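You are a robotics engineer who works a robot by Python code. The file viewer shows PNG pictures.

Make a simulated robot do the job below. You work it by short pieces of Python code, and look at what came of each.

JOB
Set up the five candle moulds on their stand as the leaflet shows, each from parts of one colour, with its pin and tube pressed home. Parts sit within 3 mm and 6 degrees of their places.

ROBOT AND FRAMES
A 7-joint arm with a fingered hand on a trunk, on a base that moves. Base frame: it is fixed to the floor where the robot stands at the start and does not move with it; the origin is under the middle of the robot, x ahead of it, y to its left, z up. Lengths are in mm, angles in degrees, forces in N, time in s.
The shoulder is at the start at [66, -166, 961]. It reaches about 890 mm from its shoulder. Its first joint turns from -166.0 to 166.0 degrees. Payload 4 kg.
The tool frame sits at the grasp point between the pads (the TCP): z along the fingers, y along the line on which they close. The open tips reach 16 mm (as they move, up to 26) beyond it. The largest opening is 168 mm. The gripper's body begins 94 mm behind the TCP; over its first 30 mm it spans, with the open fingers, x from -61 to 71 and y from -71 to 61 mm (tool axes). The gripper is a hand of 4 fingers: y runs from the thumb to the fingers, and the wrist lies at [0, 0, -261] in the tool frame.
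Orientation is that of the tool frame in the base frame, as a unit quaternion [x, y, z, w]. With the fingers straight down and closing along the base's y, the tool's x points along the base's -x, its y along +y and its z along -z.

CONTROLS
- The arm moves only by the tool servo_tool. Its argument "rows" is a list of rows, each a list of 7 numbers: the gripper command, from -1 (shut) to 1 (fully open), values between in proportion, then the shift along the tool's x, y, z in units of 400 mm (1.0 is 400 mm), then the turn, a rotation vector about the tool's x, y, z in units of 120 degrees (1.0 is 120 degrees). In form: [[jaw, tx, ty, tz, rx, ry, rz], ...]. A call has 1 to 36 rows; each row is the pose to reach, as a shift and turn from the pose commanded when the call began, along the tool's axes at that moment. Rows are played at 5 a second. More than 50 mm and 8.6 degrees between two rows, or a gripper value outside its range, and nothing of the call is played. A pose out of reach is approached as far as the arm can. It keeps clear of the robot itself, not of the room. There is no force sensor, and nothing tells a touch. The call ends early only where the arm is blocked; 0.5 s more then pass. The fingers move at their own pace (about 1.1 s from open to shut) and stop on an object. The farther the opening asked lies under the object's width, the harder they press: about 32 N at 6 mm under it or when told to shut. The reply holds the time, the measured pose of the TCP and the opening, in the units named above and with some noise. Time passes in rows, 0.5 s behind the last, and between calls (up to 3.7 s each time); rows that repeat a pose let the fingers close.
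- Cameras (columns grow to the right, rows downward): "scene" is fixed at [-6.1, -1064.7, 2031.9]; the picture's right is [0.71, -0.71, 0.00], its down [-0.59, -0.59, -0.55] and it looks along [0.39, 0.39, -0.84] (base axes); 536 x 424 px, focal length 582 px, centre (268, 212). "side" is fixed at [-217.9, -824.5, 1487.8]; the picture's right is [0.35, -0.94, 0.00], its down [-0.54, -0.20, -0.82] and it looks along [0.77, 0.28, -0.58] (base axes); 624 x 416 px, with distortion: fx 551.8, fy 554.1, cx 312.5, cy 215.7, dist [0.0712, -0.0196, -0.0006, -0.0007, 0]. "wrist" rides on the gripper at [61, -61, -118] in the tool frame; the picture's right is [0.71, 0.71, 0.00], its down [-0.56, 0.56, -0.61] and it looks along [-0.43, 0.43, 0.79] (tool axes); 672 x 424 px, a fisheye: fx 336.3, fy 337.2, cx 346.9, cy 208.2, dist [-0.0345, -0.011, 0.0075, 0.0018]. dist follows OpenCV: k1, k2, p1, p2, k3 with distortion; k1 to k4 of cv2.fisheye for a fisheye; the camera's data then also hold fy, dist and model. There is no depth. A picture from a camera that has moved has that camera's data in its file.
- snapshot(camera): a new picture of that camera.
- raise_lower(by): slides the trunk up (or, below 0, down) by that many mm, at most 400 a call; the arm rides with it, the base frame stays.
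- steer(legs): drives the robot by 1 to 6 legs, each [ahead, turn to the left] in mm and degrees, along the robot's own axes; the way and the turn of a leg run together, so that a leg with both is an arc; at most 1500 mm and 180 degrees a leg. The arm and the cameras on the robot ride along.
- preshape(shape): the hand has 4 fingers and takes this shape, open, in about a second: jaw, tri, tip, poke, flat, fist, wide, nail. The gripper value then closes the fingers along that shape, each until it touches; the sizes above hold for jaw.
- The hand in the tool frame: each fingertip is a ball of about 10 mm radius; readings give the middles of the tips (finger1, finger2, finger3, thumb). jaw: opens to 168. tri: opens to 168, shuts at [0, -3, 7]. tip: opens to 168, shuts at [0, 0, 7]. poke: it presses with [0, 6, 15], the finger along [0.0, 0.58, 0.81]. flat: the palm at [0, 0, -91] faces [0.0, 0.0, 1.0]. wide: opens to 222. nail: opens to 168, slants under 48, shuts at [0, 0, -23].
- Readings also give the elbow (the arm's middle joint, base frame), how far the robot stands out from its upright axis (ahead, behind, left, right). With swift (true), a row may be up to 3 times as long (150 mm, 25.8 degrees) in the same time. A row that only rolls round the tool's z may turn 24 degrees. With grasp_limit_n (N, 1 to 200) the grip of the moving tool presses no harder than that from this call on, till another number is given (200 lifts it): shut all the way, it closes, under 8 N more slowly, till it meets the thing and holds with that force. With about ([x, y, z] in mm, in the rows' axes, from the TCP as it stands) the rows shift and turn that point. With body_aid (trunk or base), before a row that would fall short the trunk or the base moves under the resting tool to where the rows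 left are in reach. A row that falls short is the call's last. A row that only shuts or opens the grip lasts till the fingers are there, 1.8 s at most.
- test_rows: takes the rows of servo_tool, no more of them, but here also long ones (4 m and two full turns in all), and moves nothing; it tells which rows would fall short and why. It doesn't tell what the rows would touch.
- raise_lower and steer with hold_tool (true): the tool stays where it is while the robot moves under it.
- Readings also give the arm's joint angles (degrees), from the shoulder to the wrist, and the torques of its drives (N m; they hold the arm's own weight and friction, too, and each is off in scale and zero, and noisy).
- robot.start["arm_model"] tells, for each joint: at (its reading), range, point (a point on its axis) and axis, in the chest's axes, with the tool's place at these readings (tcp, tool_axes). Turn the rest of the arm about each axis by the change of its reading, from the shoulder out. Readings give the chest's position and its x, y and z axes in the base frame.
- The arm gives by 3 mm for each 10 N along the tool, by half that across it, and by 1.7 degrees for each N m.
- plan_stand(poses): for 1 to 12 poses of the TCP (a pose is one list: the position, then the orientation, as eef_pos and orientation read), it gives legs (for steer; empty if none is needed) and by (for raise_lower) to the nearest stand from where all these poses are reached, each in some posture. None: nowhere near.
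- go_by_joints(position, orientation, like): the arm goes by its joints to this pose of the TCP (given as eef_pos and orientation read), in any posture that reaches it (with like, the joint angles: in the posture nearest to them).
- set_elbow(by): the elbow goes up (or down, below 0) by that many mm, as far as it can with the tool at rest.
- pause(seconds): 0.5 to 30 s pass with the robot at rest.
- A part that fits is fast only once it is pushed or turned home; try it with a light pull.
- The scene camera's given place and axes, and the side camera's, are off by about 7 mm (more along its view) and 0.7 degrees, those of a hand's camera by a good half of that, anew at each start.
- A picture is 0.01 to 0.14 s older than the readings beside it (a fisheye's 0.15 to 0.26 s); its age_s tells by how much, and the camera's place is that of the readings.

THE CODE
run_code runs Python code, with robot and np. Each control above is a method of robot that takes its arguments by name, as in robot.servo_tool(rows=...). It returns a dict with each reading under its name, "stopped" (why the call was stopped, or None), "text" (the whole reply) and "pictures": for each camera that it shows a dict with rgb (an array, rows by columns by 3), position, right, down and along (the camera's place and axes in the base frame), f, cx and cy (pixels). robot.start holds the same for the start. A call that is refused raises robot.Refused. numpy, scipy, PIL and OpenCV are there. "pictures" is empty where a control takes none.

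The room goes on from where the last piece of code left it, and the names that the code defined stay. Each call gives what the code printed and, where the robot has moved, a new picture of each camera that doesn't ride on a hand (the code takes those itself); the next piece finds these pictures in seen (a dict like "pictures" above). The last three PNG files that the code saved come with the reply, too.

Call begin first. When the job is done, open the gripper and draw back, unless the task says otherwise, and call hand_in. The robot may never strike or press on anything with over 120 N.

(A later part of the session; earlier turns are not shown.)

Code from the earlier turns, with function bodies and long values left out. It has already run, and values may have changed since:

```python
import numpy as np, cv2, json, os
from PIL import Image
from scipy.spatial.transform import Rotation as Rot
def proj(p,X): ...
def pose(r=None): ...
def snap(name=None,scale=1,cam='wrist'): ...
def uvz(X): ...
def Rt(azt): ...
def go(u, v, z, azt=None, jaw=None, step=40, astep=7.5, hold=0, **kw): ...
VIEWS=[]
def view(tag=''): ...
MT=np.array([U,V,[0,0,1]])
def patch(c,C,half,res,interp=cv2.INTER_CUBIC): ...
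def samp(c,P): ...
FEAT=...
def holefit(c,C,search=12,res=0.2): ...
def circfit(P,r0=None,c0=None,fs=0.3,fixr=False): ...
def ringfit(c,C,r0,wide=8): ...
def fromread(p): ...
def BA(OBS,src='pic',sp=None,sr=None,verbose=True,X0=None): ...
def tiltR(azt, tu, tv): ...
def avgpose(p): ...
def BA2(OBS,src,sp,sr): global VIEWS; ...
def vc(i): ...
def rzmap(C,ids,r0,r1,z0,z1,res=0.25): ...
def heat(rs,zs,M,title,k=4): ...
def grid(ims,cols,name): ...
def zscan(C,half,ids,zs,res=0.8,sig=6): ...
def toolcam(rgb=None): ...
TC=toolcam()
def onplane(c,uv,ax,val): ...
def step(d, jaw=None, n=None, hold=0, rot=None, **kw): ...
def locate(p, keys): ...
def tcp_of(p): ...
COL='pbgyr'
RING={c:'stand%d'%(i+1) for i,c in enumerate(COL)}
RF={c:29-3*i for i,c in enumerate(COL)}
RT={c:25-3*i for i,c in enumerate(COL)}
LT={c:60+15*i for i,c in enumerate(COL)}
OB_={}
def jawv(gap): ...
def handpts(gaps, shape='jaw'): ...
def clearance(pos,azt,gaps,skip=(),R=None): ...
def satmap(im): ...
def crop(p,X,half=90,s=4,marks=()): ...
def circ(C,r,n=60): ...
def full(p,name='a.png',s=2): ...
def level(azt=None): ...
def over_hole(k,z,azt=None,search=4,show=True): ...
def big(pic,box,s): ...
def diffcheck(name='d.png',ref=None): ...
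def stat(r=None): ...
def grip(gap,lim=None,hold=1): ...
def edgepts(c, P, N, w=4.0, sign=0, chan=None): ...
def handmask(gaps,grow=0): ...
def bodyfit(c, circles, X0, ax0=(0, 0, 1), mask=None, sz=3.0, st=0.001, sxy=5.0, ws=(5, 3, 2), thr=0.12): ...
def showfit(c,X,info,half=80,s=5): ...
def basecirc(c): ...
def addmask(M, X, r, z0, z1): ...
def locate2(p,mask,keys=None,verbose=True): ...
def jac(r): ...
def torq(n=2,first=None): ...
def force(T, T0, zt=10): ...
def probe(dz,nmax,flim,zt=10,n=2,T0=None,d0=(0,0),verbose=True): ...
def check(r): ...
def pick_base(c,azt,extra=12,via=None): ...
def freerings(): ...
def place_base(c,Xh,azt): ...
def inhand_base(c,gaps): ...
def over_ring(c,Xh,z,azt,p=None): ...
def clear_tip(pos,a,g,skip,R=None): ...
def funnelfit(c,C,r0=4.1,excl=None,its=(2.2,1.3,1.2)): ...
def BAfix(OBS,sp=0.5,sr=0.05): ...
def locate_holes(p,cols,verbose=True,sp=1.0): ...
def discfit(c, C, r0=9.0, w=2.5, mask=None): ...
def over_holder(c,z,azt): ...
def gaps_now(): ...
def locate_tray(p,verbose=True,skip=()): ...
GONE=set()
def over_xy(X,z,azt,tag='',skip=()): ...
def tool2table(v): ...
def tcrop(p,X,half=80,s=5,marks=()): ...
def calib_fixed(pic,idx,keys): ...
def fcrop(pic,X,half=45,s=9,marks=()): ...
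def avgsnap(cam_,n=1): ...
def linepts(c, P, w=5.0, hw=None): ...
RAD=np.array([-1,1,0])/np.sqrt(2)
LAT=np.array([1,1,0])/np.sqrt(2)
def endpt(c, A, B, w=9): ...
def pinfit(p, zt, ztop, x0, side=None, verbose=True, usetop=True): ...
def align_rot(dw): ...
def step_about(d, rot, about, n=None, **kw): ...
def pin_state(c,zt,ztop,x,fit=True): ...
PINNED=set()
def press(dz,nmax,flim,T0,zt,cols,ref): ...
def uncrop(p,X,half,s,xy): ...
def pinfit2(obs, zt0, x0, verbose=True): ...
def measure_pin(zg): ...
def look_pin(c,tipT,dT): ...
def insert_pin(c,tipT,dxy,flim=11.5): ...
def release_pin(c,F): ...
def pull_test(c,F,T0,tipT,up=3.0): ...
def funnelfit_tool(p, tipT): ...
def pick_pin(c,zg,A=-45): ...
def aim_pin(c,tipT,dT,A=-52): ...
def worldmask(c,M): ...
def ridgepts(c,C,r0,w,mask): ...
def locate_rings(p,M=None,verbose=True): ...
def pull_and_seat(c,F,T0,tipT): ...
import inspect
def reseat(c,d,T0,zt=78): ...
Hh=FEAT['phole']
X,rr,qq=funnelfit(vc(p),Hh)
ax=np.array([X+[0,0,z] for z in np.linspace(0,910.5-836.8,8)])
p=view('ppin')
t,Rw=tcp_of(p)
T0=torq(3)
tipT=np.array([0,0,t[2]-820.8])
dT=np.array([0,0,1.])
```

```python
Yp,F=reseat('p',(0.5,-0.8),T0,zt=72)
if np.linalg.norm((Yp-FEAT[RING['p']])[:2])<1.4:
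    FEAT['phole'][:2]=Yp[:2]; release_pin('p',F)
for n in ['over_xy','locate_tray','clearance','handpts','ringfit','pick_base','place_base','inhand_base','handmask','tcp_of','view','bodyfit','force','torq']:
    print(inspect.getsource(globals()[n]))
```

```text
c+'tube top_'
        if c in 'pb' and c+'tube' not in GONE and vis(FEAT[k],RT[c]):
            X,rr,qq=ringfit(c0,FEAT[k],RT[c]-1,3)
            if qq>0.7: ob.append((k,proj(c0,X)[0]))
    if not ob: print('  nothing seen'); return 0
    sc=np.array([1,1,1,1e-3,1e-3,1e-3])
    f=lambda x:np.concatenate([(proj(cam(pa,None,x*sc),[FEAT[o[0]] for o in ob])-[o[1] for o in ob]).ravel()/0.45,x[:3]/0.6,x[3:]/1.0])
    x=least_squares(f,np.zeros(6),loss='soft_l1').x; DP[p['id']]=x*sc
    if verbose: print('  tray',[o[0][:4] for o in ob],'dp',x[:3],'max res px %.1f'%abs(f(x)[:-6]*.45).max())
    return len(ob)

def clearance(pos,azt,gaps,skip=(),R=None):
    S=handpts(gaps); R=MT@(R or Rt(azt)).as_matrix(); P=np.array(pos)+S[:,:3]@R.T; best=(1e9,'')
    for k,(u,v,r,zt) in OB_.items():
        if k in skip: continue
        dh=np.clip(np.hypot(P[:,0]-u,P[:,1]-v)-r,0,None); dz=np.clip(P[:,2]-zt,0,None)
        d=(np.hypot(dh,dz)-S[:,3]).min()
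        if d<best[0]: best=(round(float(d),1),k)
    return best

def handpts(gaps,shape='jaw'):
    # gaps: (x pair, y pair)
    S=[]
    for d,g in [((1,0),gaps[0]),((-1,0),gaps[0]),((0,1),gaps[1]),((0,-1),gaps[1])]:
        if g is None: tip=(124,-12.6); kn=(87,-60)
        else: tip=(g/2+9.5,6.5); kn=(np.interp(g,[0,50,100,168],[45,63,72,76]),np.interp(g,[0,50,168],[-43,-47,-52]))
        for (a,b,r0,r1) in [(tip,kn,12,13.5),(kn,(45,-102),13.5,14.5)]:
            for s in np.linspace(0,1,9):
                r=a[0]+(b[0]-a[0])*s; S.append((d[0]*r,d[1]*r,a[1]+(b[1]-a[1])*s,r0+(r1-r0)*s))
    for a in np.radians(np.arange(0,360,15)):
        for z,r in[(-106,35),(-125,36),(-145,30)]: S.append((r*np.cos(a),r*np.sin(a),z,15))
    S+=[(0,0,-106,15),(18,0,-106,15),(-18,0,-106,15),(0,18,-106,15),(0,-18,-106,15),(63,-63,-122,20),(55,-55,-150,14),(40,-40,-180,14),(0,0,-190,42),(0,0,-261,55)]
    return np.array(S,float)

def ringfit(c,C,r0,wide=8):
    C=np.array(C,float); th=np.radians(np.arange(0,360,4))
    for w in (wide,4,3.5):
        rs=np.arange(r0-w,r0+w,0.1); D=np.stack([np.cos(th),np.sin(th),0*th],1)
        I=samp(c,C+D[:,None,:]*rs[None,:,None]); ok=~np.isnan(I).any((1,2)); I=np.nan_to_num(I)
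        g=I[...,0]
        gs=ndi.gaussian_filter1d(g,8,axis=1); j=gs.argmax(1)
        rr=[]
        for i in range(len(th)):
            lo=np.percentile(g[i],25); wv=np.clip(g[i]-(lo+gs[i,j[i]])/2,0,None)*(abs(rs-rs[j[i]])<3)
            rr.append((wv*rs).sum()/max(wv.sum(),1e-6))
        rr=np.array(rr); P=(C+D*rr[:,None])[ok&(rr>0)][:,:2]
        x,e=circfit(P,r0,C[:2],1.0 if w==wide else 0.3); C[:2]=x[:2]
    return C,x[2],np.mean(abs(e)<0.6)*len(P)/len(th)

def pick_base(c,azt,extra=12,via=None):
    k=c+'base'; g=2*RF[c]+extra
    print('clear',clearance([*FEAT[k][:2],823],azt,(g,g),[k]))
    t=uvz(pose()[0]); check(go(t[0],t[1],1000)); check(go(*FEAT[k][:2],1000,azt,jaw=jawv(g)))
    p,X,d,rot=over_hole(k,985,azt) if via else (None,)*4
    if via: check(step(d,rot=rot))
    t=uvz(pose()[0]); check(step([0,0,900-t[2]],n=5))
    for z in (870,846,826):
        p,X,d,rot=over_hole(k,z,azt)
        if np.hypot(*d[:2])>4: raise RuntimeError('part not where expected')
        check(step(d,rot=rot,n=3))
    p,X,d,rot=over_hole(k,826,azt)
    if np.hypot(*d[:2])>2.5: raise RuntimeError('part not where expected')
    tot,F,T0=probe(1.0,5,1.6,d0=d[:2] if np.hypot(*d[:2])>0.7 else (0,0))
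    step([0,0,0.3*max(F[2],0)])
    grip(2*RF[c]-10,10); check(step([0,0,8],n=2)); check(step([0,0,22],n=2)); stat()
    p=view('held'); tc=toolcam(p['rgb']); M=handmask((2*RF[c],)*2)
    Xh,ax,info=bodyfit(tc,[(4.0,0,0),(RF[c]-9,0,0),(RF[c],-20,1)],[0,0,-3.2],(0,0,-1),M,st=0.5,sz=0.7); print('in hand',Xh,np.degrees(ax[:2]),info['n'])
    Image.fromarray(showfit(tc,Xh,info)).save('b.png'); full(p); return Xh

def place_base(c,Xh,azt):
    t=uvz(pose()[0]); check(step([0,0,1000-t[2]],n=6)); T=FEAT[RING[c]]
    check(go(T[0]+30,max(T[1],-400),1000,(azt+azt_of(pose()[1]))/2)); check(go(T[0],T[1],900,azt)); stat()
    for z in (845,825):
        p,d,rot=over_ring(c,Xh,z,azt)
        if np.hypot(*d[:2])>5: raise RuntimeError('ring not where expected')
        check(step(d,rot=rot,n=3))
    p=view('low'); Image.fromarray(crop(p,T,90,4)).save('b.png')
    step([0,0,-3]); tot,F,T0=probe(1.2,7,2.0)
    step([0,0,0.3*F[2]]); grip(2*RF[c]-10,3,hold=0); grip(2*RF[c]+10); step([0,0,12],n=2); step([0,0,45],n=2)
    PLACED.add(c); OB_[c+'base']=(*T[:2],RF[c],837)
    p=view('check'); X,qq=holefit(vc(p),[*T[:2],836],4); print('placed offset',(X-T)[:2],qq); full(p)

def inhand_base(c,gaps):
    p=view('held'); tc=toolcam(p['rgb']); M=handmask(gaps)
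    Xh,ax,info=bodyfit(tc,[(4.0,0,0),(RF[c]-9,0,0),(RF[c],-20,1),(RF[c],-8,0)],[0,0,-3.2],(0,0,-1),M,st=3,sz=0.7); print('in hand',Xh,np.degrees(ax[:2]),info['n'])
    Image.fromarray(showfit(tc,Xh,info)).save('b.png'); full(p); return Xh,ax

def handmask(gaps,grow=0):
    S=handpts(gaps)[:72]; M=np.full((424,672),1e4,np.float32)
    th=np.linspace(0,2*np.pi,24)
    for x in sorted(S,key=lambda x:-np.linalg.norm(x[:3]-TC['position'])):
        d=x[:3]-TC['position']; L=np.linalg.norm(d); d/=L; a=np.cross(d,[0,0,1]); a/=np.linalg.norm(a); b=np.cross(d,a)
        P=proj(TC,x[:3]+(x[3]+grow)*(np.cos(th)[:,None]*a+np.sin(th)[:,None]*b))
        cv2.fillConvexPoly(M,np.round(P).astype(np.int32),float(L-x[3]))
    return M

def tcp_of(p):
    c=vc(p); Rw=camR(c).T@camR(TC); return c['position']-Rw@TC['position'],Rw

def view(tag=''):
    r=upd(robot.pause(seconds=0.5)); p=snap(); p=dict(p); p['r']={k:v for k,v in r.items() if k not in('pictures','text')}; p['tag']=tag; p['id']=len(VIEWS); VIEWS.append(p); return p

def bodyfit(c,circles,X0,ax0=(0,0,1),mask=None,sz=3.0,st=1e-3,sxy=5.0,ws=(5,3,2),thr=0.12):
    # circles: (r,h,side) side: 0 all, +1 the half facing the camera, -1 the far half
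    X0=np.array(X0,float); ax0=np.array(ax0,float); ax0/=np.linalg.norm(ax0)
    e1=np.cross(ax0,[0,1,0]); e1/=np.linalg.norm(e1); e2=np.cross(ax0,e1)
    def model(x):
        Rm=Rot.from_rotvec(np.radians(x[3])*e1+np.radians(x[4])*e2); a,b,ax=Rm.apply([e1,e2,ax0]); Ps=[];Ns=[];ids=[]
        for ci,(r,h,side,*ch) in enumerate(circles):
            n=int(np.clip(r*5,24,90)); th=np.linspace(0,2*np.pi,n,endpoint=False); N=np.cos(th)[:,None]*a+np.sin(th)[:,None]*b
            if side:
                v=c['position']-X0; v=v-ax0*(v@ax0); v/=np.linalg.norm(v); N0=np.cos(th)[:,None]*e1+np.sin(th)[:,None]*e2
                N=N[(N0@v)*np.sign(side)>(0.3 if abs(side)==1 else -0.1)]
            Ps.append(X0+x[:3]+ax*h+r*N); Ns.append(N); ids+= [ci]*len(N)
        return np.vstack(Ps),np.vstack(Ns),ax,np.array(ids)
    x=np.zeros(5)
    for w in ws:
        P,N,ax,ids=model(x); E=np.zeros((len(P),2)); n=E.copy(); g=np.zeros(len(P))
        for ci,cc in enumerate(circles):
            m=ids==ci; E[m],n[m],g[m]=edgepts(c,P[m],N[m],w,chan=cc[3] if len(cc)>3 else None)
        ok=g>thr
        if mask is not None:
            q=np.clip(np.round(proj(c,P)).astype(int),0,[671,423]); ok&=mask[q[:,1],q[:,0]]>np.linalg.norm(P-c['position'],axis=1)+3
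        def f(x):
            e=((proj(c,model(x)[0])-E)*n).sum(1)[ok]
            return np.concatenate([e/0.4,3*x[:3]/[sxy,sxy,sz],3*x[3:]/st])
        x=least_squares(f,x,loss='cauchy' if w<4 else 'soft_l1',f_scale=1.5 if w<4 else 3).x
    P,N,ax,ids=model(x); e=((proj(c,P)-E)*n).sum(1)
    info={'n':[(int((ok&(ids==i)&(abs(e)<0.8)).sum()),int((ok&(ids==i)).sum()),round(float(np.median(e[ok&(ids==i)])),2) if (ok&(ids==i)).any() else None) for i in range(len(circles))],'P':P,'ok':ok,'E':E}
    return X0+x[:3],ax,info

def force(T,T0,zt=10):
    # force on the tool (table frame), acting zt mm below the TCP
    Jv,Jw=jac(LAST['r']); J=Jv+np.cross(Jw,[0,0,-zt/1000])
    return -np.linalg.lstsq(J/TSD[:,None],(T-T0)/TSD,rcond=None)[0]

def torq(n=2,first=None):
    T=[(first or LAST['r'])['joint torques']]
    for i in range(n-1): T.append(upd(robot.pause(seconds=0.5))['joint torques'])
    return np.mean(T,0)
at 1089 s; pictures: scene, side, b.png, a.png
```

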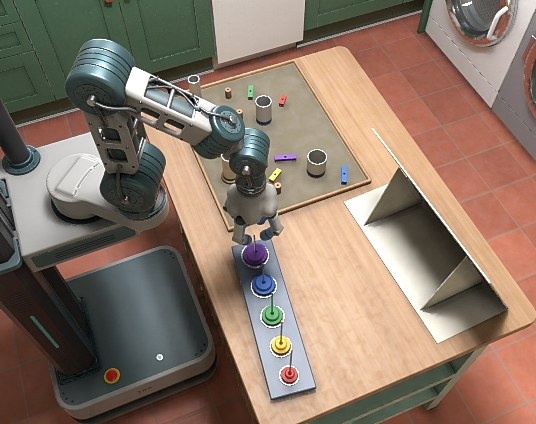

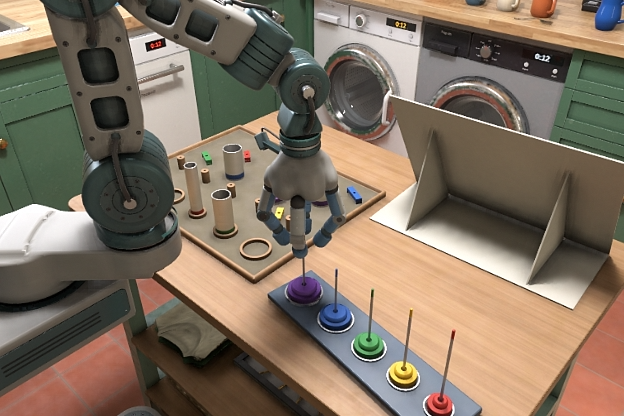

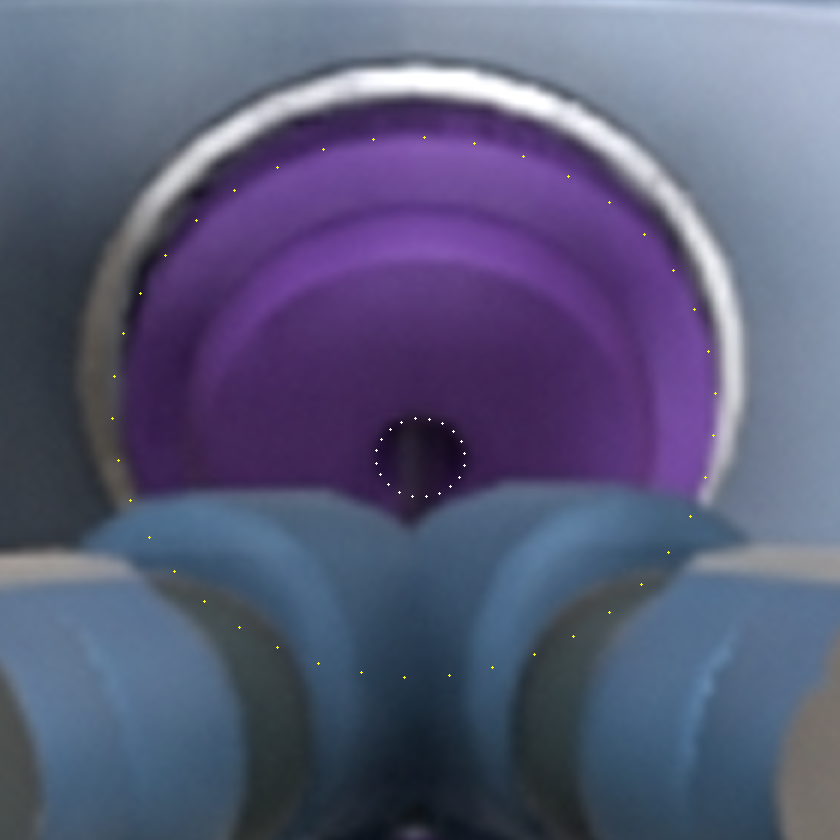

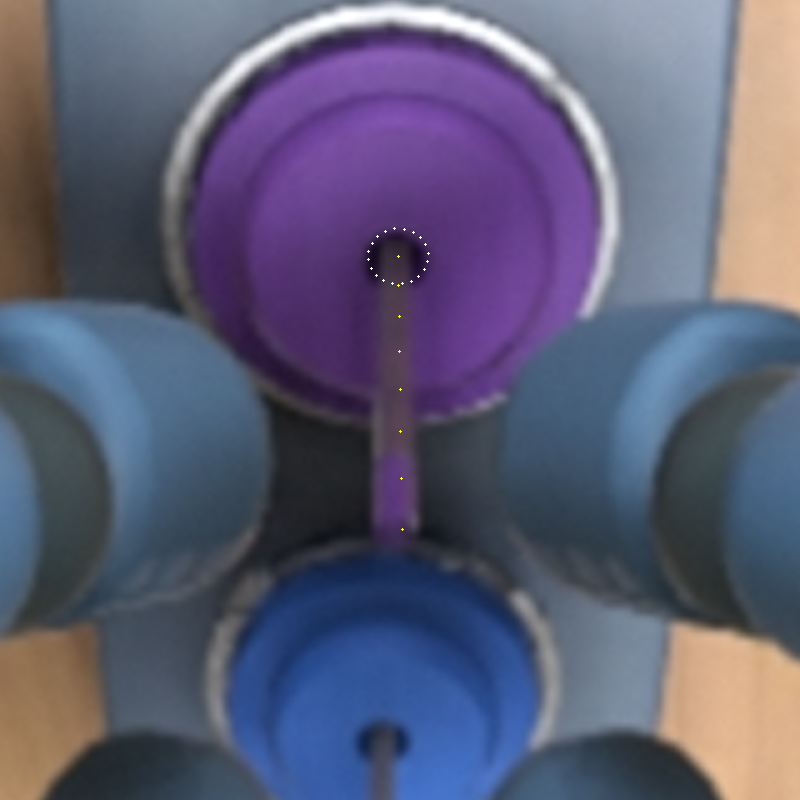

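```python
print(FEAT['phole']-FEAT['stand1'],PINNED)
_A=np.array([1095,-262,806.]);_B=np.array([945,-270,1065.])
LEAF=np.array([_A+(_B-_A)*s+[0,-w,0] for s in np.linspace(0,1,60) for w in range(0,400,8)])
def leaf_clear(pos,R,gaps):
    S=handpts(gaps); P=np.array(pos)+S[:,:3]@(MT@R.as_matrix()).T
    return float((np.linalg.norm(P[:,None]-LEAF[None],axis=2).min(1)-S[:,3]).min())
DG={'p':24,'b':30,'g':36,'y':42,'r':45}   # fingertips below the tube's top
for c in COL:
    X=FEAT[c+'tube top_']; zg=806+LT[c]-DG[c]+6.5; g=2*RT[c]+16
    print(c,X,zg,[ (a,clearance([X[0],X[1],zg],a,(g,g),[c+'tube'])) for a in(-52,-20,0)],round(leaf_clear([X[0],X[1],zg],Rt(-52),(g,g))))
    Hh=FEAT[c+'hole']; print('   stand',clearance([Hh[0],Hh[1],zg+22.8],-52,(g,g),[c+'pinS',c+'base']))
def over_tube(c,z,A,skip=()):
    k=c+'tube top_'; p=view('tube'); n=locate_tray(p,[c+'tube',k,*skip]); X,rr,qq=ringfit(vc(p),FEAT[k],RT[c]-1,5); t,Rw=tcp_of(p)
    p0,R0=pose(); rot=np.degrees(Rot.from_matrix(MT@Rt(A).as_matrix()@Rw.T).as_rotvec())
    d=np.array([X[0],X[1],z])-t; print(' tube at',X,'r %.2f q %.2f'%(rr,qq),'tcp',t,'need',d,'rot',rot)
    return p,X,d,rot,qq
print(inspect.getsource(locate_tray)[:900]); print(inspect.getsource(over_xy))
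c='p'; X=FEAT['ptube top_']; t=uvz(pose()[0]); check(go(t[0],t[1],1000,-52,jaw=jawv(66))); check(go(X[0],X[1],1000,-52)); check(step([0,0,-85],n=4))
p,X,d,rot,qq=over_tube('p',880,-52)
Image.fromarray(crop(p,X-[0,0,20],80,5,[(circ(X,RT[c]-1,40),(255,0,0)),(circ(X-[0,0,LT[c]],RT[c],40),(255,255,0))])).save('a.png')
```

```text
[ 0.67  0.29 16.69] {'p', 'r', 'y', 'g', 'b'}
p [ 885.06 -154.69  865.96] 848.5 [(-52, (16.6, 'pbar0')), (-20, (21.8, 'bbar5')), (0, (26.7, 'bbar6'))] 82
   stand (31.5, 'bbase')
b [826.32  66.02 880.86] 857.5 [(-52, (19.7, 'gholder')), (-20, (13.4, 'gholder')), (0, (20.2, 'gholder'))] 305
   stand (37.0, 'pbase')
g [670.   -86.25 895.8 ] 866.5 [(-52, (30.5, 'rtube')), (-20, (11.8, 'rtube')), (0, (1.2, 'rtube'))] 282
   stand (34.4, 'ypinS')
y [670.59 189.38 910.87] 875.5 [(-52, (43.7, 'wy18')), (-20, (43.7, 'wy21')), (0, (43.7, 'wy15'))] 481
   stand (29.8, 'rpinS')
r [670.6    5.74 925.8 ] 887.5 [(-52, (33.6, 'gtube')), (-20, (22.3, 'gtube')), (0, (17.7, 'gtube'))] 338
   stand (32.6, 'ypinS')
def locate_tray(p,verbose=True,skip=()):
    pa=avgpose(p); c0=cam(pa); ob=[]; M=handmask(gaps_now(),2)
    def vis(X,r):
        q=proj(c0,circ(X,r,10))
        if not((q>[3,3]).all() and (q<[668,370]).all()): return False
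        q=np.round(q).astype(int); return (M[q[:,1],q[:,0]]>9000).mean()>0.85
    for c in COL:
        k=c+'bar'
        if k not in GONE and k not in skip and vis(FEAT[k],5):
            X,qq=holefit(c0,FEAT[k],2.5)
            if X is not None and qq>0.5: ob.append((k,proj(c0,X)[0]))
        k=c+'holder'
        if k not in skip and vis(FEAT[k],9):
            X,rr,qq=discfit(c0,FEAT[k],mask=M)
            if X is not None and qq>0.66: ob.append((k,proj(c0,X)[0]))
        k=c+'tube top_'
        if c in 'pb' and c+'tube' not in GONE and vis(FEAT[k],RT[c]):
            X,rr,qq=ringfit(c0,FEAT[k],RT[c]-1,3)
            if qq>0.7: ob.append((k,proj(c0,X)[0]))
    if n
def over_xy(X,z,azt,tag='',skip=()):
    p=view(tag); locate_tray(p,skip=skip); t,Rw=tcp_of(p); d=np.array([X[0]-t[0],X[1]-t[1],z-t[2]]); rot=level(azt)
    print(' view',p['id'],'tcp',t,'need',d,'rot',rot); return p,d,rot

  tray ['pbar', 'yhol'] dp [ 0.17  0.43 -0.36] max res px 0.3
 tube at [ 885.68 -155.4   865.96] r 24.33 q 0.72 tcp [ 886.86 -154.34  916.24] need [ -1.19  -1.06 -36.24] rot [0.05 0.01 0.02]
at 1094 s; pictures: scene, side, a.png
```

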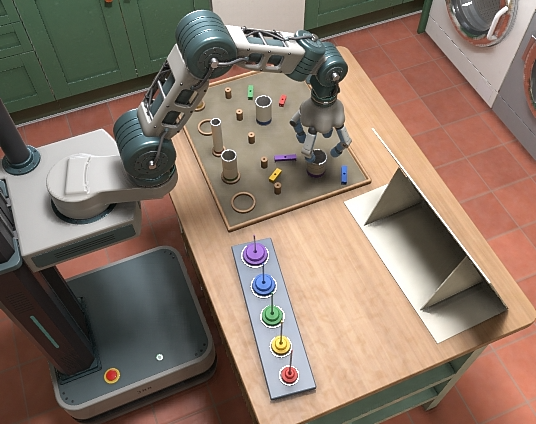

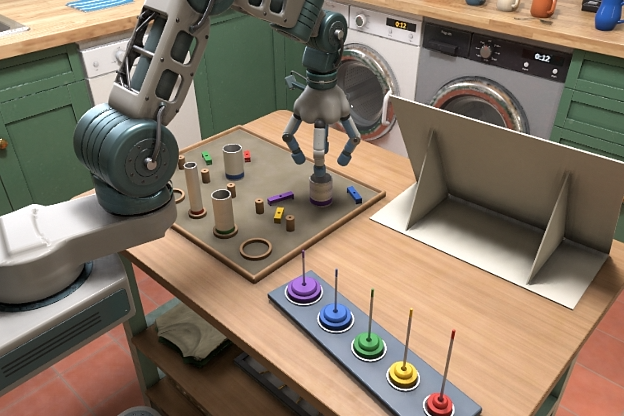

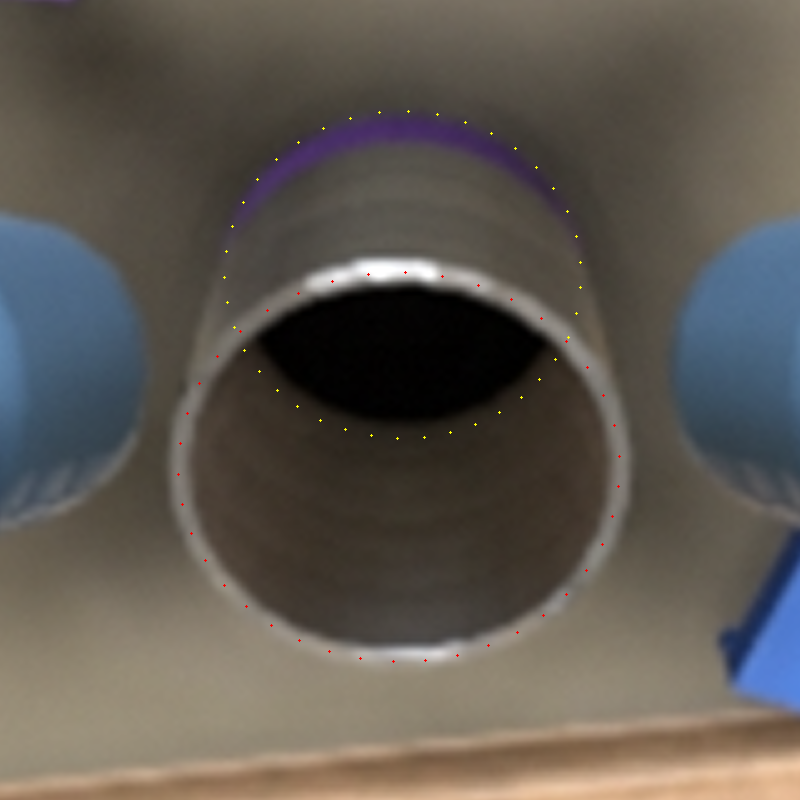

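```python
def tubecirc(c): return [(RT[c]-2,LT[c],0),(RT[c],0,1),(RT[c],LT[c],-1)]
def over_tube(c,z,A,skip=()):
    k=c+'tube top_'; p=view('tube'); n=locate_tray(p,skip=[c+'tube',k,*skip]); cm=vc(p); X0=FEAT[k]-[0,0,LT[c]]
    X,ax,info=bodyfit(cm,tubecirc(c),X0,(0,0,1),worldmask(cm,handmask(gaps_now(),1)),sz=0.6,st=1e-3,ws=(6,3,2)); t,Rw=tcp_of(p)
    rot=level(A); d=np.array([X[0],X[1],z])-t; print(' tube at',X,info['n'],'tcp',t,'need',d,'rot',rot)
    return p,X,d,rot,info
p,X,d,rot,info=over_tube('p',876,-52)
a0=showfit(vc(p),X+[0,0,30],info)
Image.fromarray(a0).save('a.png')
```

```text
  tray ['pbar', 'yhol'] dp [ 0.08  0.4  -0.29] max res px 0.3
 tube at [ 885.49 -156.54  803.67] [(86, 90, -0.03), (27, 35, 0.01), (7, 13, 0.22)] tcp [ 886.76 -154.38  916.31] need [ -1.27  -2.16 -40.31] rot [0.05 0.01 0.02]
at 1094 s; pictures: scene, side, a.png
```

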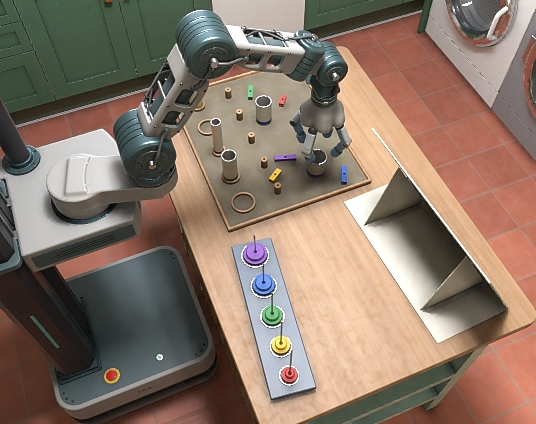

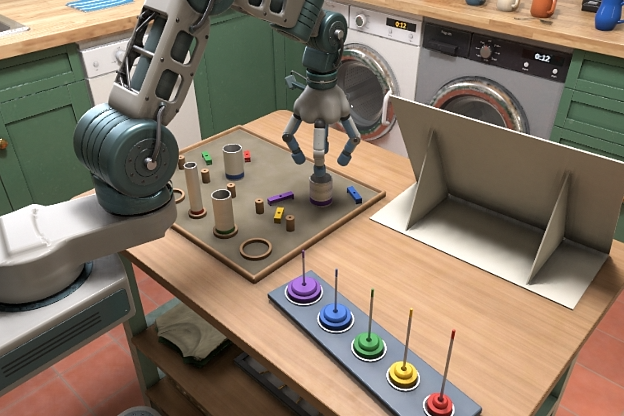

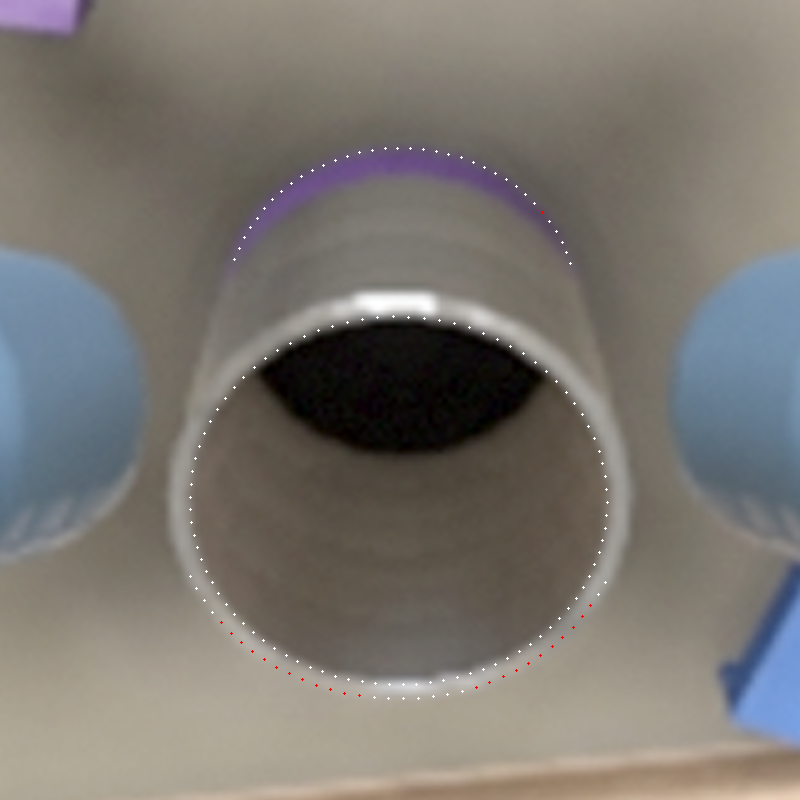

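```python
def tubecirc(c): return [(RT[c]-2.3,LT[c],0),(RT[c]+0.1,0,1),(RT[c]+0.1,LT[c],-1)]
def over_tube(c,z,A,skip=()):
    k=c+'tube top_'; p=view('tube'); n=locate_tray(p,skip=[c+'tube',k,*skip]); cm=vc(p); X0=FEAT[k]-[0,0,LT[c]]
    cs=tubecirc(c) if c in 'pb' else [tubecirc(c)[0],tubecirc(c)[2]]
    X,ax,info=bodyfit(cm,cs,X0,(0,0,1),worldmask(cm,handmask(gaps_now(),1)),sz=0.05,st=1e-3,ws=(6,3,2)); t,Rw=tcp_of(p)
    rot=level(A); d=np.array([X[0],X[1],z])-t; print(' tube at',X,info['n'],'tcp',t,'need',d,'rot',rot)
    return p,X,d,rot,info
def inhand_tube(c,X0,ax0=(0,0,-1),st=3,sz=1.0,p=None,show=True):
    p=p or view('held'); tc=toolcam(p['rgb']); M=handmask(gaps_now(),1)
    Xb,ax,info=bodyfit(tc,tubecirc(c),X0,ax0,M,st=st,sz=sz*0.1,ws=(5,3,2))
    print(' in hand: bottom lat/rad/z %.2f %.2f %.1f'%(Xb@LAT,Xb@RAD,Xb[2]),'lean lat/rad %.2f %.2f'%(np.degrees(-ax@LAT),np.degrees(-ax@RAD)),info['n'])
    return Xb,ax,(showfit(tc,Xb+ax*LT[c]*0.6,info,110,3) if show else None)
def grasp_tube(c,A,lim=18):
    zg=806+LT[c]-DG[c]+6.5; ims=[]
    for z in (806+LT[c]+10,zg):
        p,X,d,rot,info=over_tube(c,z,A)
        if np.hypot(*d[:2])>4 or info['n'][0][0]<0.5*info['n'][0][1]: raise RuntimeError('tube not where expected')
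        check(step(d,rot=rot,n=3))
    p,X,d,rot,info=over_tube(c,zg,A); ims.append(showfit(vc(p),X+[0,0,LT[c]*0.6],info,110,3)); z0=tcp_of(p)[0][2]
    if np.hypot(*d[:2])>0.6: step([d[0],d[1],0])
    grip(2*RT[c]+6); T0=torq(3); grip(2*RT[c]-12,lim,hold=2); print(force(torq(2),T0))
    for dz in (4,8):
        step([0,0,dz]); F=force(torq(2),T0); print(F)
        if np.linalg.norm(F)>4: raise RuntimeError('tube sticks')
    step([0,0,20],n=2); GONE.add(c+'tube'); OB_.pop(c+'tube',None); stat()
    Xb,ax,im=inhand_tube(c,[0,0,z0-806]); ims.append(im); grid(ims,2,'a.png'); return Xb,ax
Xb,ax=grasp_tube('p',-52)
```

```text
tray ['pbar', 'yhol'] dp [ 0.08  0.41 -0.29] max res px 0.3
 tube at [ 885.56 -156.01  804.8 ] [(85, 90, -0.21), (30, 34, 0.55), (16, 22, 0.25)] tcp [ 886.77 -154.37  916.31] need [ -1.21  -1.64 -40.31] rot [0.05 0.01 0.02]
  tray ['pbar', 'yhol'] dp [ 0.2   0.23 -0.73] max res px 0.5
 tube at [ 885.56 -155.76  805.09] [(72, 90, -0.43), (21, 35, 0.75), (29, 33, 0.09)] tcp [ 885.45 -156.32  875.02] need [  0.11   0.56 -26.52] rot [ 0.01 -0.04  0.02]
  tray ['pbar', 'bbar', 'yhol'] dp [ 0.51  0.86 -0.83] max res px 0.3
 tube at [ 885.39 -155.    805.54] [(74, 90, -0.14), (17, 30, 0.75), (26, 31, -0.01)] tcp [ 885.32 -156.23  847.73] need [0.07 1.22 0.77] rot [ 0.02 -0.06 -0.  ]
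  z 847.7 gap 54.4 tips [[37.0, 0.1, 7.0], [0.8, 37.2, 6.6], [-37.3, 0.1, 6.2], [0.0, -36.9, 6.8]] tq [-14.24, -5.93, 0.06, 0.06] 
  z 847.5 gap 45.8 tips [[31.0, 0.4, 6.8], [0.6, 31.7, 5.9], [-30.7, -0.1, 6.1], [-0.1, -30.8, 5.6]] tq [-14.42, -6.09, -0.04, 0.08] 
[-0.04 -0.18 -0.35]
[ 0.17  0.05 -1.03]
[-0.05 -0.02 -0.23]
  z 882.4 gap 46.3 tips [[30.6, -0.4, 5.9], [0.6, 31.7, 5.9], [-30.7, -0.1, 6.1], [-0.1, -31.0, 6.6]] tq [-13.78, -6.25, 0.11, 0.12] 
 in hand: bottom lat/rad/z 0.57 0.80 40.2 lean lat/rad 0.17 2.19 [(50, 84, 0.01), (17, 21, 0.1), (31, 35, -0.11)]
at 1106 s; pictures: scene, side, a.png
```

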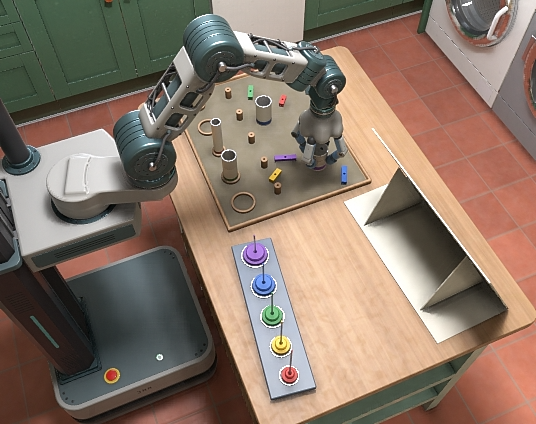

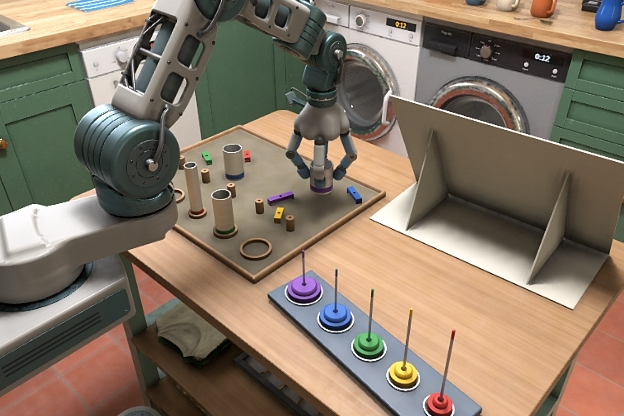

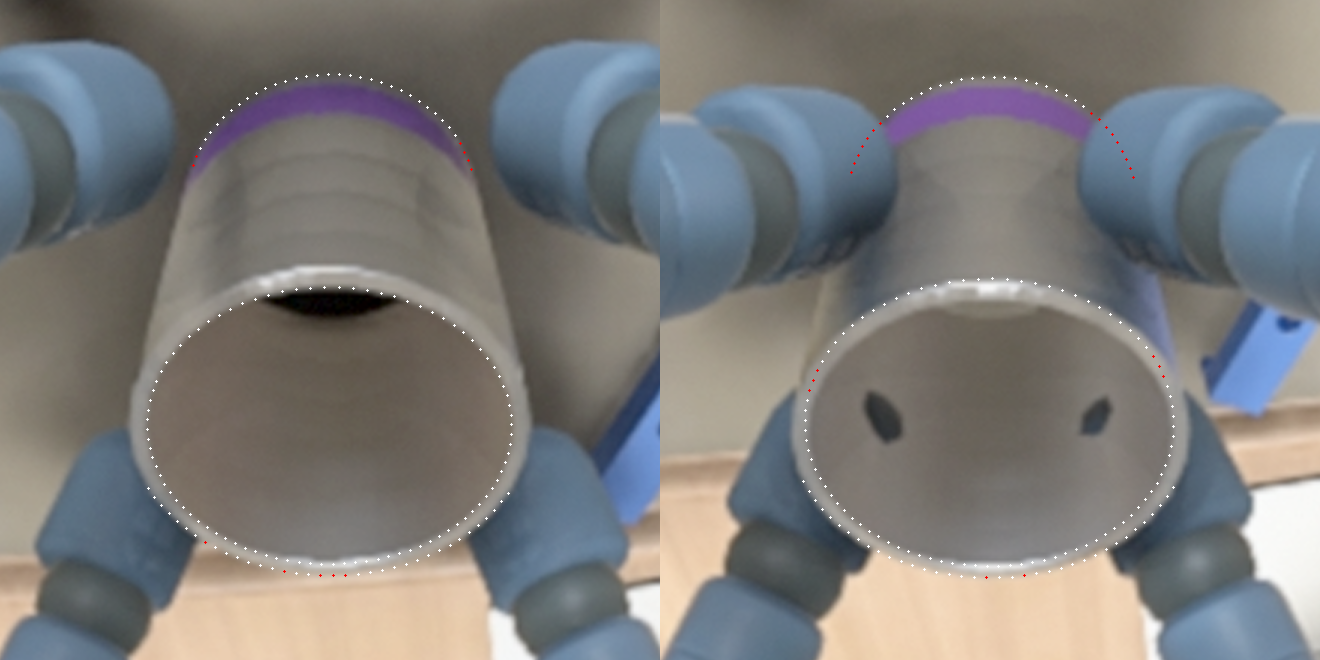

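```python
UP=np.ones(3)/3**.5
ids=[v['id'] for v in VIEWS[-4:]]; print(ids,[v['tag'] for v in VIEWS[-4:]])
pv=VIEWS[-2]; cm=vc(pv)
def rimc(c): return [(RT[c]-2.1,LT[c],0,UP),(RT[c]+0.1,LT[c],1,-UP)]
X,axx,info=bodyfit(cm,rimc('p'),[885.3,-155,806],(0,0,1),None,sz=0.02,st=1e-3); print(X,info['n'])
# colour along the near side of the wall
v=cm['position']-X; v[2]=0; v/=np.linalg.norm(v)
hs=np.arange(-6,24,1.0); I=samp(cm,(X+v*25)[None,None,:]+hs[None,:,None]*np.array([0,0,1.]))[0]
for h,i in zip(hs,I): print(h,i.round())
```

```text
[297, 298, 299, 300] ['tube', 'tube', 'tube', 'held']
[ 885.44 -154.77  806.  ] [(57, 87, 0.53), (26, 36, -0.28)]
-6.0 [53. 50. 45.]
-5.0 [52. 49. 44.]
-4.0 [52. 49. 44.]
-3.0 [51. 48. 43.]
-2.0 [49. 46. 41.]
-1.0 [51. 48. 44.]
0.0 [53. 51. 48.]
1.0 [54. 51. 51.]
2.0 [56. 53. 57.]
3.0 [56. 50. 62.]
4.0 [54. 43. 66.]
5.0 [52. 38. 69.]
6.0 [50. 32. 72.]
7.0 [51. 30. 76.]
8.0 [53. 31. 80.]
9.0 [56. 32. 83.]
10.0 [56. 33. 84.]
11.0 [57. 33. 86.]
12.0 [59. 35. 88.]
13.0 [60. 36. 88.]
14.0 [60. 38. 85.]
15.0 [62. 44. 82.]
16.0 [67. 54. 79.]
17.0 [71. 63. 75.]
18.0 [74. 70. 71.]
19.0 [76. 74. 69.]
20.0 [79. 76. 70.]
21.0 [80. 77. 71.]
22.0 [82. 78. 72.]
23.0 [84. 80. 74.]
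at 1106 s; pictures: none, as the robot has not moved
```

```python
BANDV={'p':[-0.3,-0.8,0.5],'b':[-0.7,-0.3,0.65],'g':[-0.75,0.35,-0.5],'y':[0.5,0.25,-0.83],'r':[0.45,-0.65,-0.6]}
def tubecirc(c,low=True):
    b=np.array(BANDV[c]); b=b/np.linalg.norm(b)
    return [(RT[c]-2.2,LT[c],0,UP),(RT[c]+0.15,LT[c],1,-UP),(RT[c]+0.1,16,1,b)]+([(RT[c]+0.1,4,1,-b)] if low else [])
ims=[]
for pv,z in ((VIEWS[-2],847.73-806),(VIEWS[-1],847.73-806)):
    Xb,ax,im=inhand_tube('p',[0,0,z],st=10,sz=3,p=pv); ims.append(im)
    Xb,ax,im=inhand_tube('p',[0,0,z],st=10,sz=0.1,p=pv)
grid(ims,2,'a.png')
```

```text
in hand: bottom lat/rad/z -0.20 -1.09 42.6 lean lat/rad -0.12 -0.03 [(74, 90, -0.01), (31, 36, -0.04), (17, 17, -0.04), (21, 21, 0.2)]
 in hand: bottom lat/rad/z -0.19 -1.39 41.7 lean lat/rad -0.12 0.06 [(65, 88, 0.31), (28, 36, -0.03), (17, 17, -0.03), (21, 21, 0.27)]
 in hand: bottom lat/rad/z 0.35 0.86 41.7 lean lat/rad -0.12 -0.64 [(77, 89, -0.11), (31, 37, 0.2), (16, 16, 0.15), (19, 20, 0.08)]
 in hand: bottom lat/rad/z 0.34 0.85 41.7 lean lat/rad -0.13 -0.64 [(77, 89, -0.11), (32, 37, 0.21), (16, 16, 0.15), (19, 20, 0.09)]
at 1106 s; pictures: a.png
```

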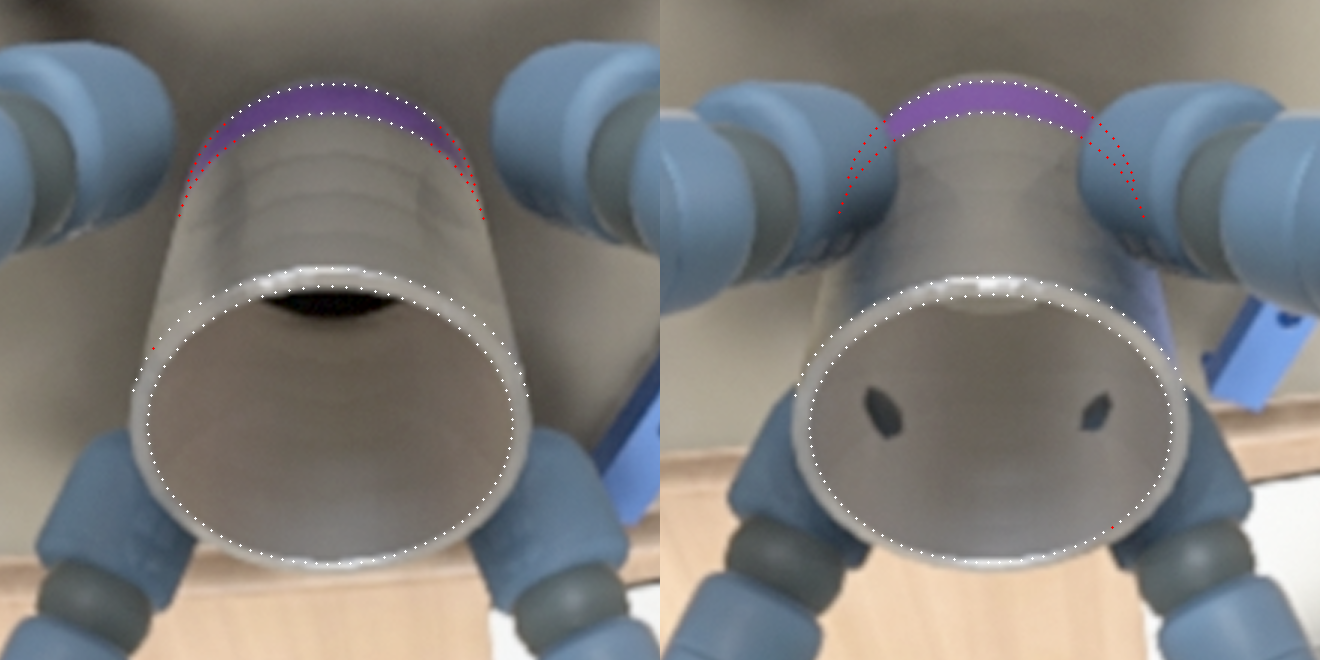

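```python
def tubemask(c,Xb,ax):
    M=handmask(gaps_now(),1); e1=np.cross(ax,[0,1,0]); e1/=np.linalg.norm(e1); e2=np.cross(ax,e1); th=np.linspace(0,2*np.pi,36)
    P=np.vstack([Xb+ax*h+(RT[c]+1.5)*(np.cos(th)[:,None]*e1+np.sin(th)[:,None]*e2) for h in np.linspace(0,LT[c],4)])
    cv2.fillConvexPoly(M,np.round(cv2.convexHull(proj(TC,P).astype(np.float32))).astype(np.int32),50.); return M
def tube_state(c,Xb,ax,refit=True,sz=0.3):
    p=view('tube@'+c)
    if refit: Xb,ax,_=inhand_tube(c,Xb,ax,st=3,sz=sz,p=p,show=False)
    locate_rings(p,tubemask(c,Xb,ax)); t,Rw=tcp_of(p); B=t+Rw@Xb; Hh=FEAT[c+'hole']
    print(' bottom - hole',(B-Hh)[:2],'z %.1f'%B[2],'lean',np.degrees(Rw@ax)[:2]); return p,Xb,ax,B,Rw
def show_tube(c,p,Xb,ax,fn='a.png',cam2='side'):
    Hh=FEAT[c+'hole']; t,Rw=tcp_of(p); B=t+Rw@Xb; s1=snap(cam=cam2)
    mk=[(circ(B,RT[c],40),(255,255,0)),(circ([Hh[0],Hh[1],828.8],RF[c],48),(255,255,255)),(circ(B+Rw@ax*LT[c],RT[c]-1,40),(255,0,0)),(np.array([[Hh[0],Hh[1],850.5+LT[c]]]),(0,255,0))]
    q=dict(p); q['rgb']=(255*(p['rgb']/255.)**0.7).astype(np.uint8)
    grid([fcrop(s1,[Hh[0],Hh[1],829+LT[c]/2],50,8,mk),crop(q,B+[0,0,LT[c]*0.55],133.4,3,mk)[:800,:800]],2,fn)
def aim_tube(c,Xb,ax,A=-52):
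    Hh=FEAT[c+'hole']; top=850.5+LT[c]; zc=max(top+22,950)+Xb[2]
    t=uvz(pose()[0]); check(step([0,0,zc-t[2]],n=6))
    check(go(Hh[0]+110,max(Hh[1],-400),zc,A)); 
    if Hh[1]<-400: check(go(Hh[0]+110,Hh[1],zc,A))
    check(go(Hh[0],Hh[1],zc,A))
    for zb in (top+8,865,843):
        p,Xb,ax,B,Rw=tube_state(c,Xb,ax); d=np.array([Hh[0],Hh[1],zb])-B; rot=align_rot(-Rw@ax)
        if np.hypot(*d[:2])>7: raise RuntimeError('off')
        check(step_about(d,rot,Xb,n=max(3,int(abs(d[2])/14))))
    p,Xb,ax,B,Rw=tube_state(c,Xb,ax); show_tube(c,p,Xb,ax); return Xb,ax,B
```

```text
at 1106 s; pictures: none, as the robot has not moved
```

```python
def show_tube(c,p,Xb,ax,fn='a.png',cam2='side'):
    Hh=FEAT[c+'hole']; t,Rw=tcp_of(p); B=t+Rw@Xb; s1=snap(cam=cam2)
    mk=[(circ(B,RT[c],40),(255,255,0)),(circ([Hh[0],Hh[1],828.8],RF[c],48),(255,255,255)),(circ(B+Rw@ax*LT[c],RT[c]-1,40),(255,0,0)),(np.array([[Hh[0],Hh[1],850.5+LT[c]]]),(0,255,0))]
    q=dict(p); q['rgb']=(255*(p['rgb']/255.)**0.7).astype(np.uint8)
    grid([fcrop(s1,[Hh[0],Hh[1],829+LT[c]/2],50,8,mk),crop(q,B+[0,0,LT[c]*0.55],100,4,mk)],2,fn)
Xb,ax,B=aim_tube('p',Xb,ax)
```

```text
in hand: bottom lat/rad/z 0.51 1.15 41.7 lean lat/rad -0.10 -0.15 [(75, 86, -0.1), (25, 35, 0.31), (15, 15, -0.22), (20, 20, 0.27)]
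  locate {'1': 37, '2': 0, '3': 0, '4': 0, '5': 15} mad 0.10 dp [ 0.35 -0.37  0.03]
 bottom - hole [ 1.31 -3.18] z 950.1 lean [0.6  0.16]
 in hand: bottom lat/rad/z 0.46 1.06 41.7 lean lat/rad -0.24 -0.24 [(78, 87, -0.1), (24, 33, 0.39), (14, 14, -0.26), (20, 20, 0.27)]
  locate {'1': 44, '2': 0, '3': 0, '4': 13, '5': 15} mad 0.07 dp [-0.65 -0.02 -0.09]
 bottom - hole [-0.88  0.24] z 918.8 lean [-0.01 -0.3 ]
 in hand: bottom lat/rad/z 0.44 1.09 41.7 lean lat/rad -0.28 -0.21 [(76, 86, -0.09), (26, 33, 0.21), (14, 14, -0.24), (20, 20, 0.28)]
  locate {'1': 40, '2': 0, '3': 13, '4': 16, '5': 16} mad 0.10 dp [-0.77 -0.34 -0.04]
 bottom - hole [-0.08  0.13] z 864.6 lean [ 0.04 -0.22]
 in hand: bottom lat/rad/z 0.46 1.10 41.7 lean lat/rad -0.26 -0.17 [(71, 81, -0.09), (27, 35, 0.27), (15, 15, -0.21), (20, 20, 0.29)]
  locate {'1': 31, '2': 0, '3': 18, '4': 13, '5': 20} mad 0.16 dp [-0.08 -0.57 -0.36]
 bottom - hole [ 1.32 -0.13] z 843.4 lean [-0.12  0.36]
at 1116 s; pictures: scene, side, a.png
```

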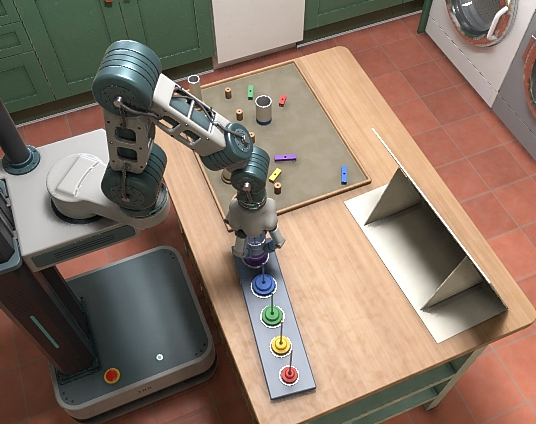

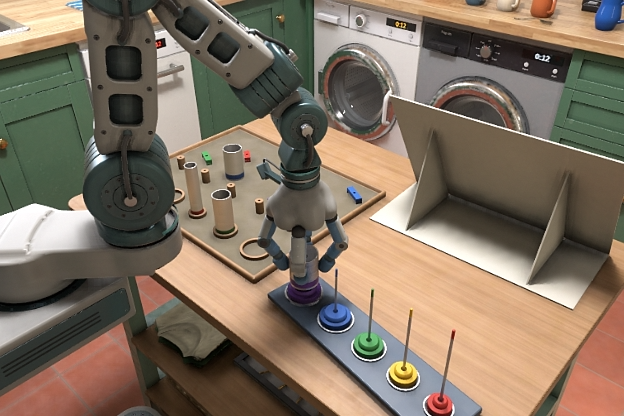

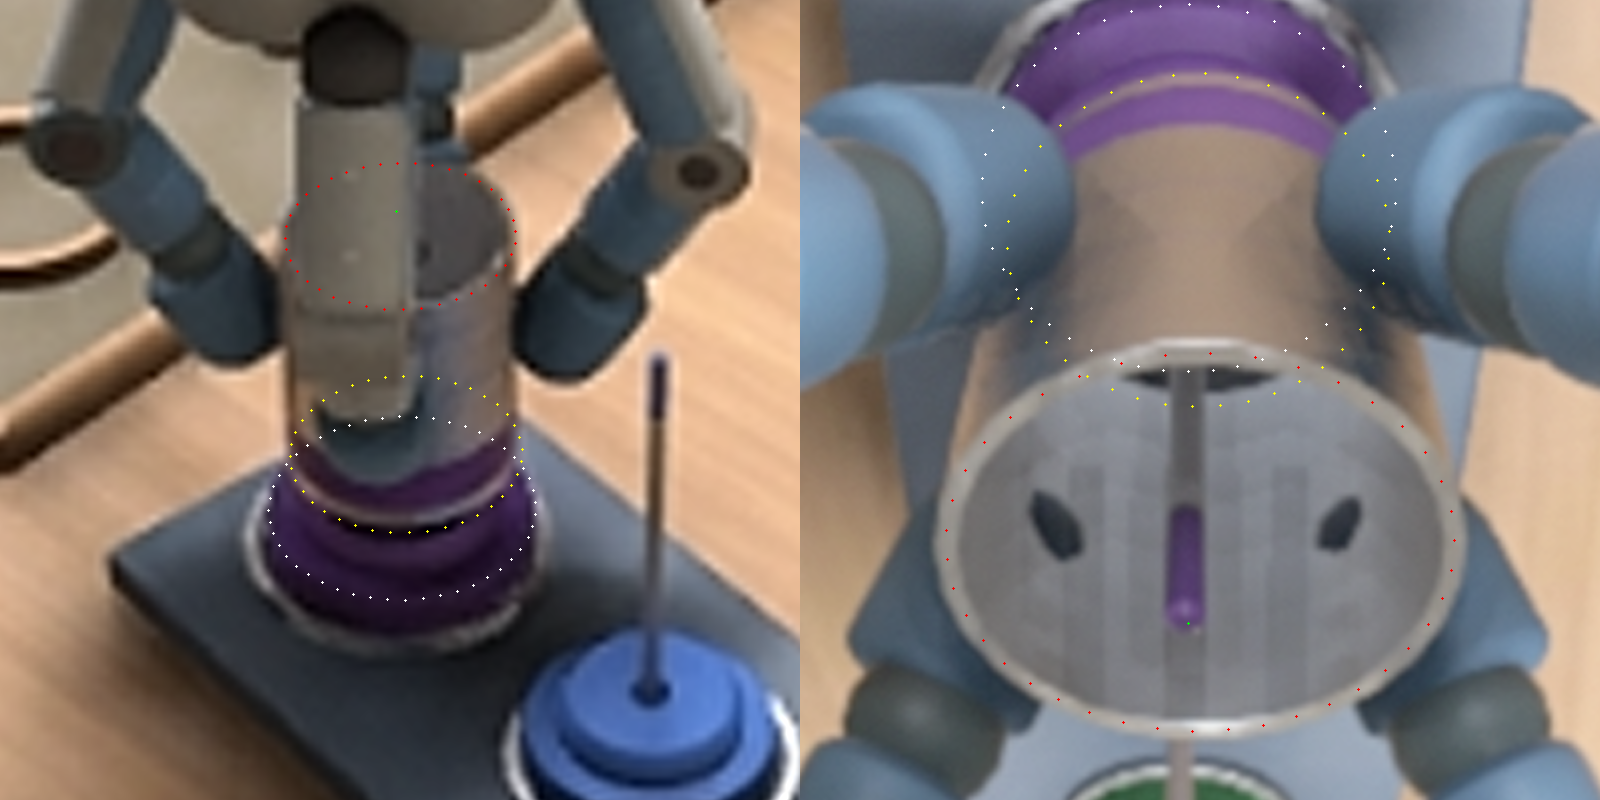

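```python
def press_tube(c,Xb,ax,dxy,flim=16,T0=None,dz0=3.5,dz=1.5,nmax=22):
    if T0 is None:
        step([dxy[0],dxy[1],-dz0]); T0=torq(4)
    log=[]
    for i in range(nmax):
        r=step([0,0,-dz]); p=view('tpress'); F=force((np.array(r['joint torques'])+p['r']['joint torques'])/2,T0,Xb[2])
        tc=toolcam(p['rgb']); Xn,an,info=bodyfit(tc,tubecirc(c,False),Xb,ax,handmask(gaps_now(),1),st=3,sz=3,ws=(5,3,2))
        locate_rings(p,tubemask(c,Xn,an),False); t,Rw=tcp_of(p); B=t+Rw@Xn
        log.append((p,B,F,Xn,an)); print('  tcp %.1f bottom z %.1f inhand z %.1f'%(t[2],B[2],Xn[2]),'off',(B-FEAT[c+'hole'])[:2],'lean',np.degrees(Rw@an)[:2],'F',F,r['stopped'] or '')
        Xb,ax=Xn,an
        if r['stopped'] or F[2]>flim or np.hypot(*F[:2])>5: break
    return log,T0
log,T0=press_tube('p',Xb,ax,(-1.3,0.1))
show_tube('p',log[-1][0],log[-1][3],log[-1][4])
```

```text
tcp 879.6 bottom z 838.1 inhand z 41.5 off [0.17 0.71] lean [-0.02  0.18] F [ 0.12 -0.    0.29] 
  tcp 877.5 bottom z 836.0 inhand z 41.6 off [0.01 0.68] lean [-0.09  0.13] F [ 0.14 -0.16 -0.17] 
  tcp 876.3 bottom z 834.6 inhand z 41.6 off [-0.02  0.54] lean [-0.12  0.17] F [ 0.08 -0.   -0.42] 
  tcp 875.2 bottom z 833.7 inhand z 41.6 off [-0.11  0.57] lean [-0.03  0.14] F [-0.03  0.04  0.08] 
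  tcp 873.4 bottom z 831.8 inhand z 41.6 off [-0.21  0.13] lean [-0.13  0.2 ] F [ 0.04 -0.28 -0.27] 
  tcp 872.1 bottom z 830.6 inhand z 41.5 off [0.23 0.08] lean [-0.05  0.26] F [ 0.09 -0.13 -0.19] 
  tcp 870.4 bottom z 828.8 inhand z 41.6 off [ 0.13 -0.08] lean [-0.04  0.24] F [ 0.16 -0.17  0.28] 
  tcp 869.8 bottom z 828.3 inhand z 41.5 off [0.25 0.2 ] lean [-0.08  0.11] F [ 0.12 -0.11  1.59] 
  tcp 869.6 bottom z 828.3 inhand z 41.3 off [-0.06  0.06] lean [ 0.03 -0.22] F [-0.32 -0.34  6.2 ] 
  tcp 869.4 bottom z 828.2 inhand z 41.2 off [0.1  0.04] lean [-0.06 -0.22] F [-0.39  0.22  8.96] 
  tcp 869.4 bottom z 828.5 inhand z 40.9 off [-0.02  0.04] lean [ 0.05 -0.15] F [ 0.02 -0.7  10.6 ] 
  tcp 868.7 bottom z 828.2 inhand z 40.6 off [-0.17  0.2 ] lean [ 0.1 -0.2] F [-1.   -0.84 16.38]
at 1133 s; pictures: scene, side, a.png
```

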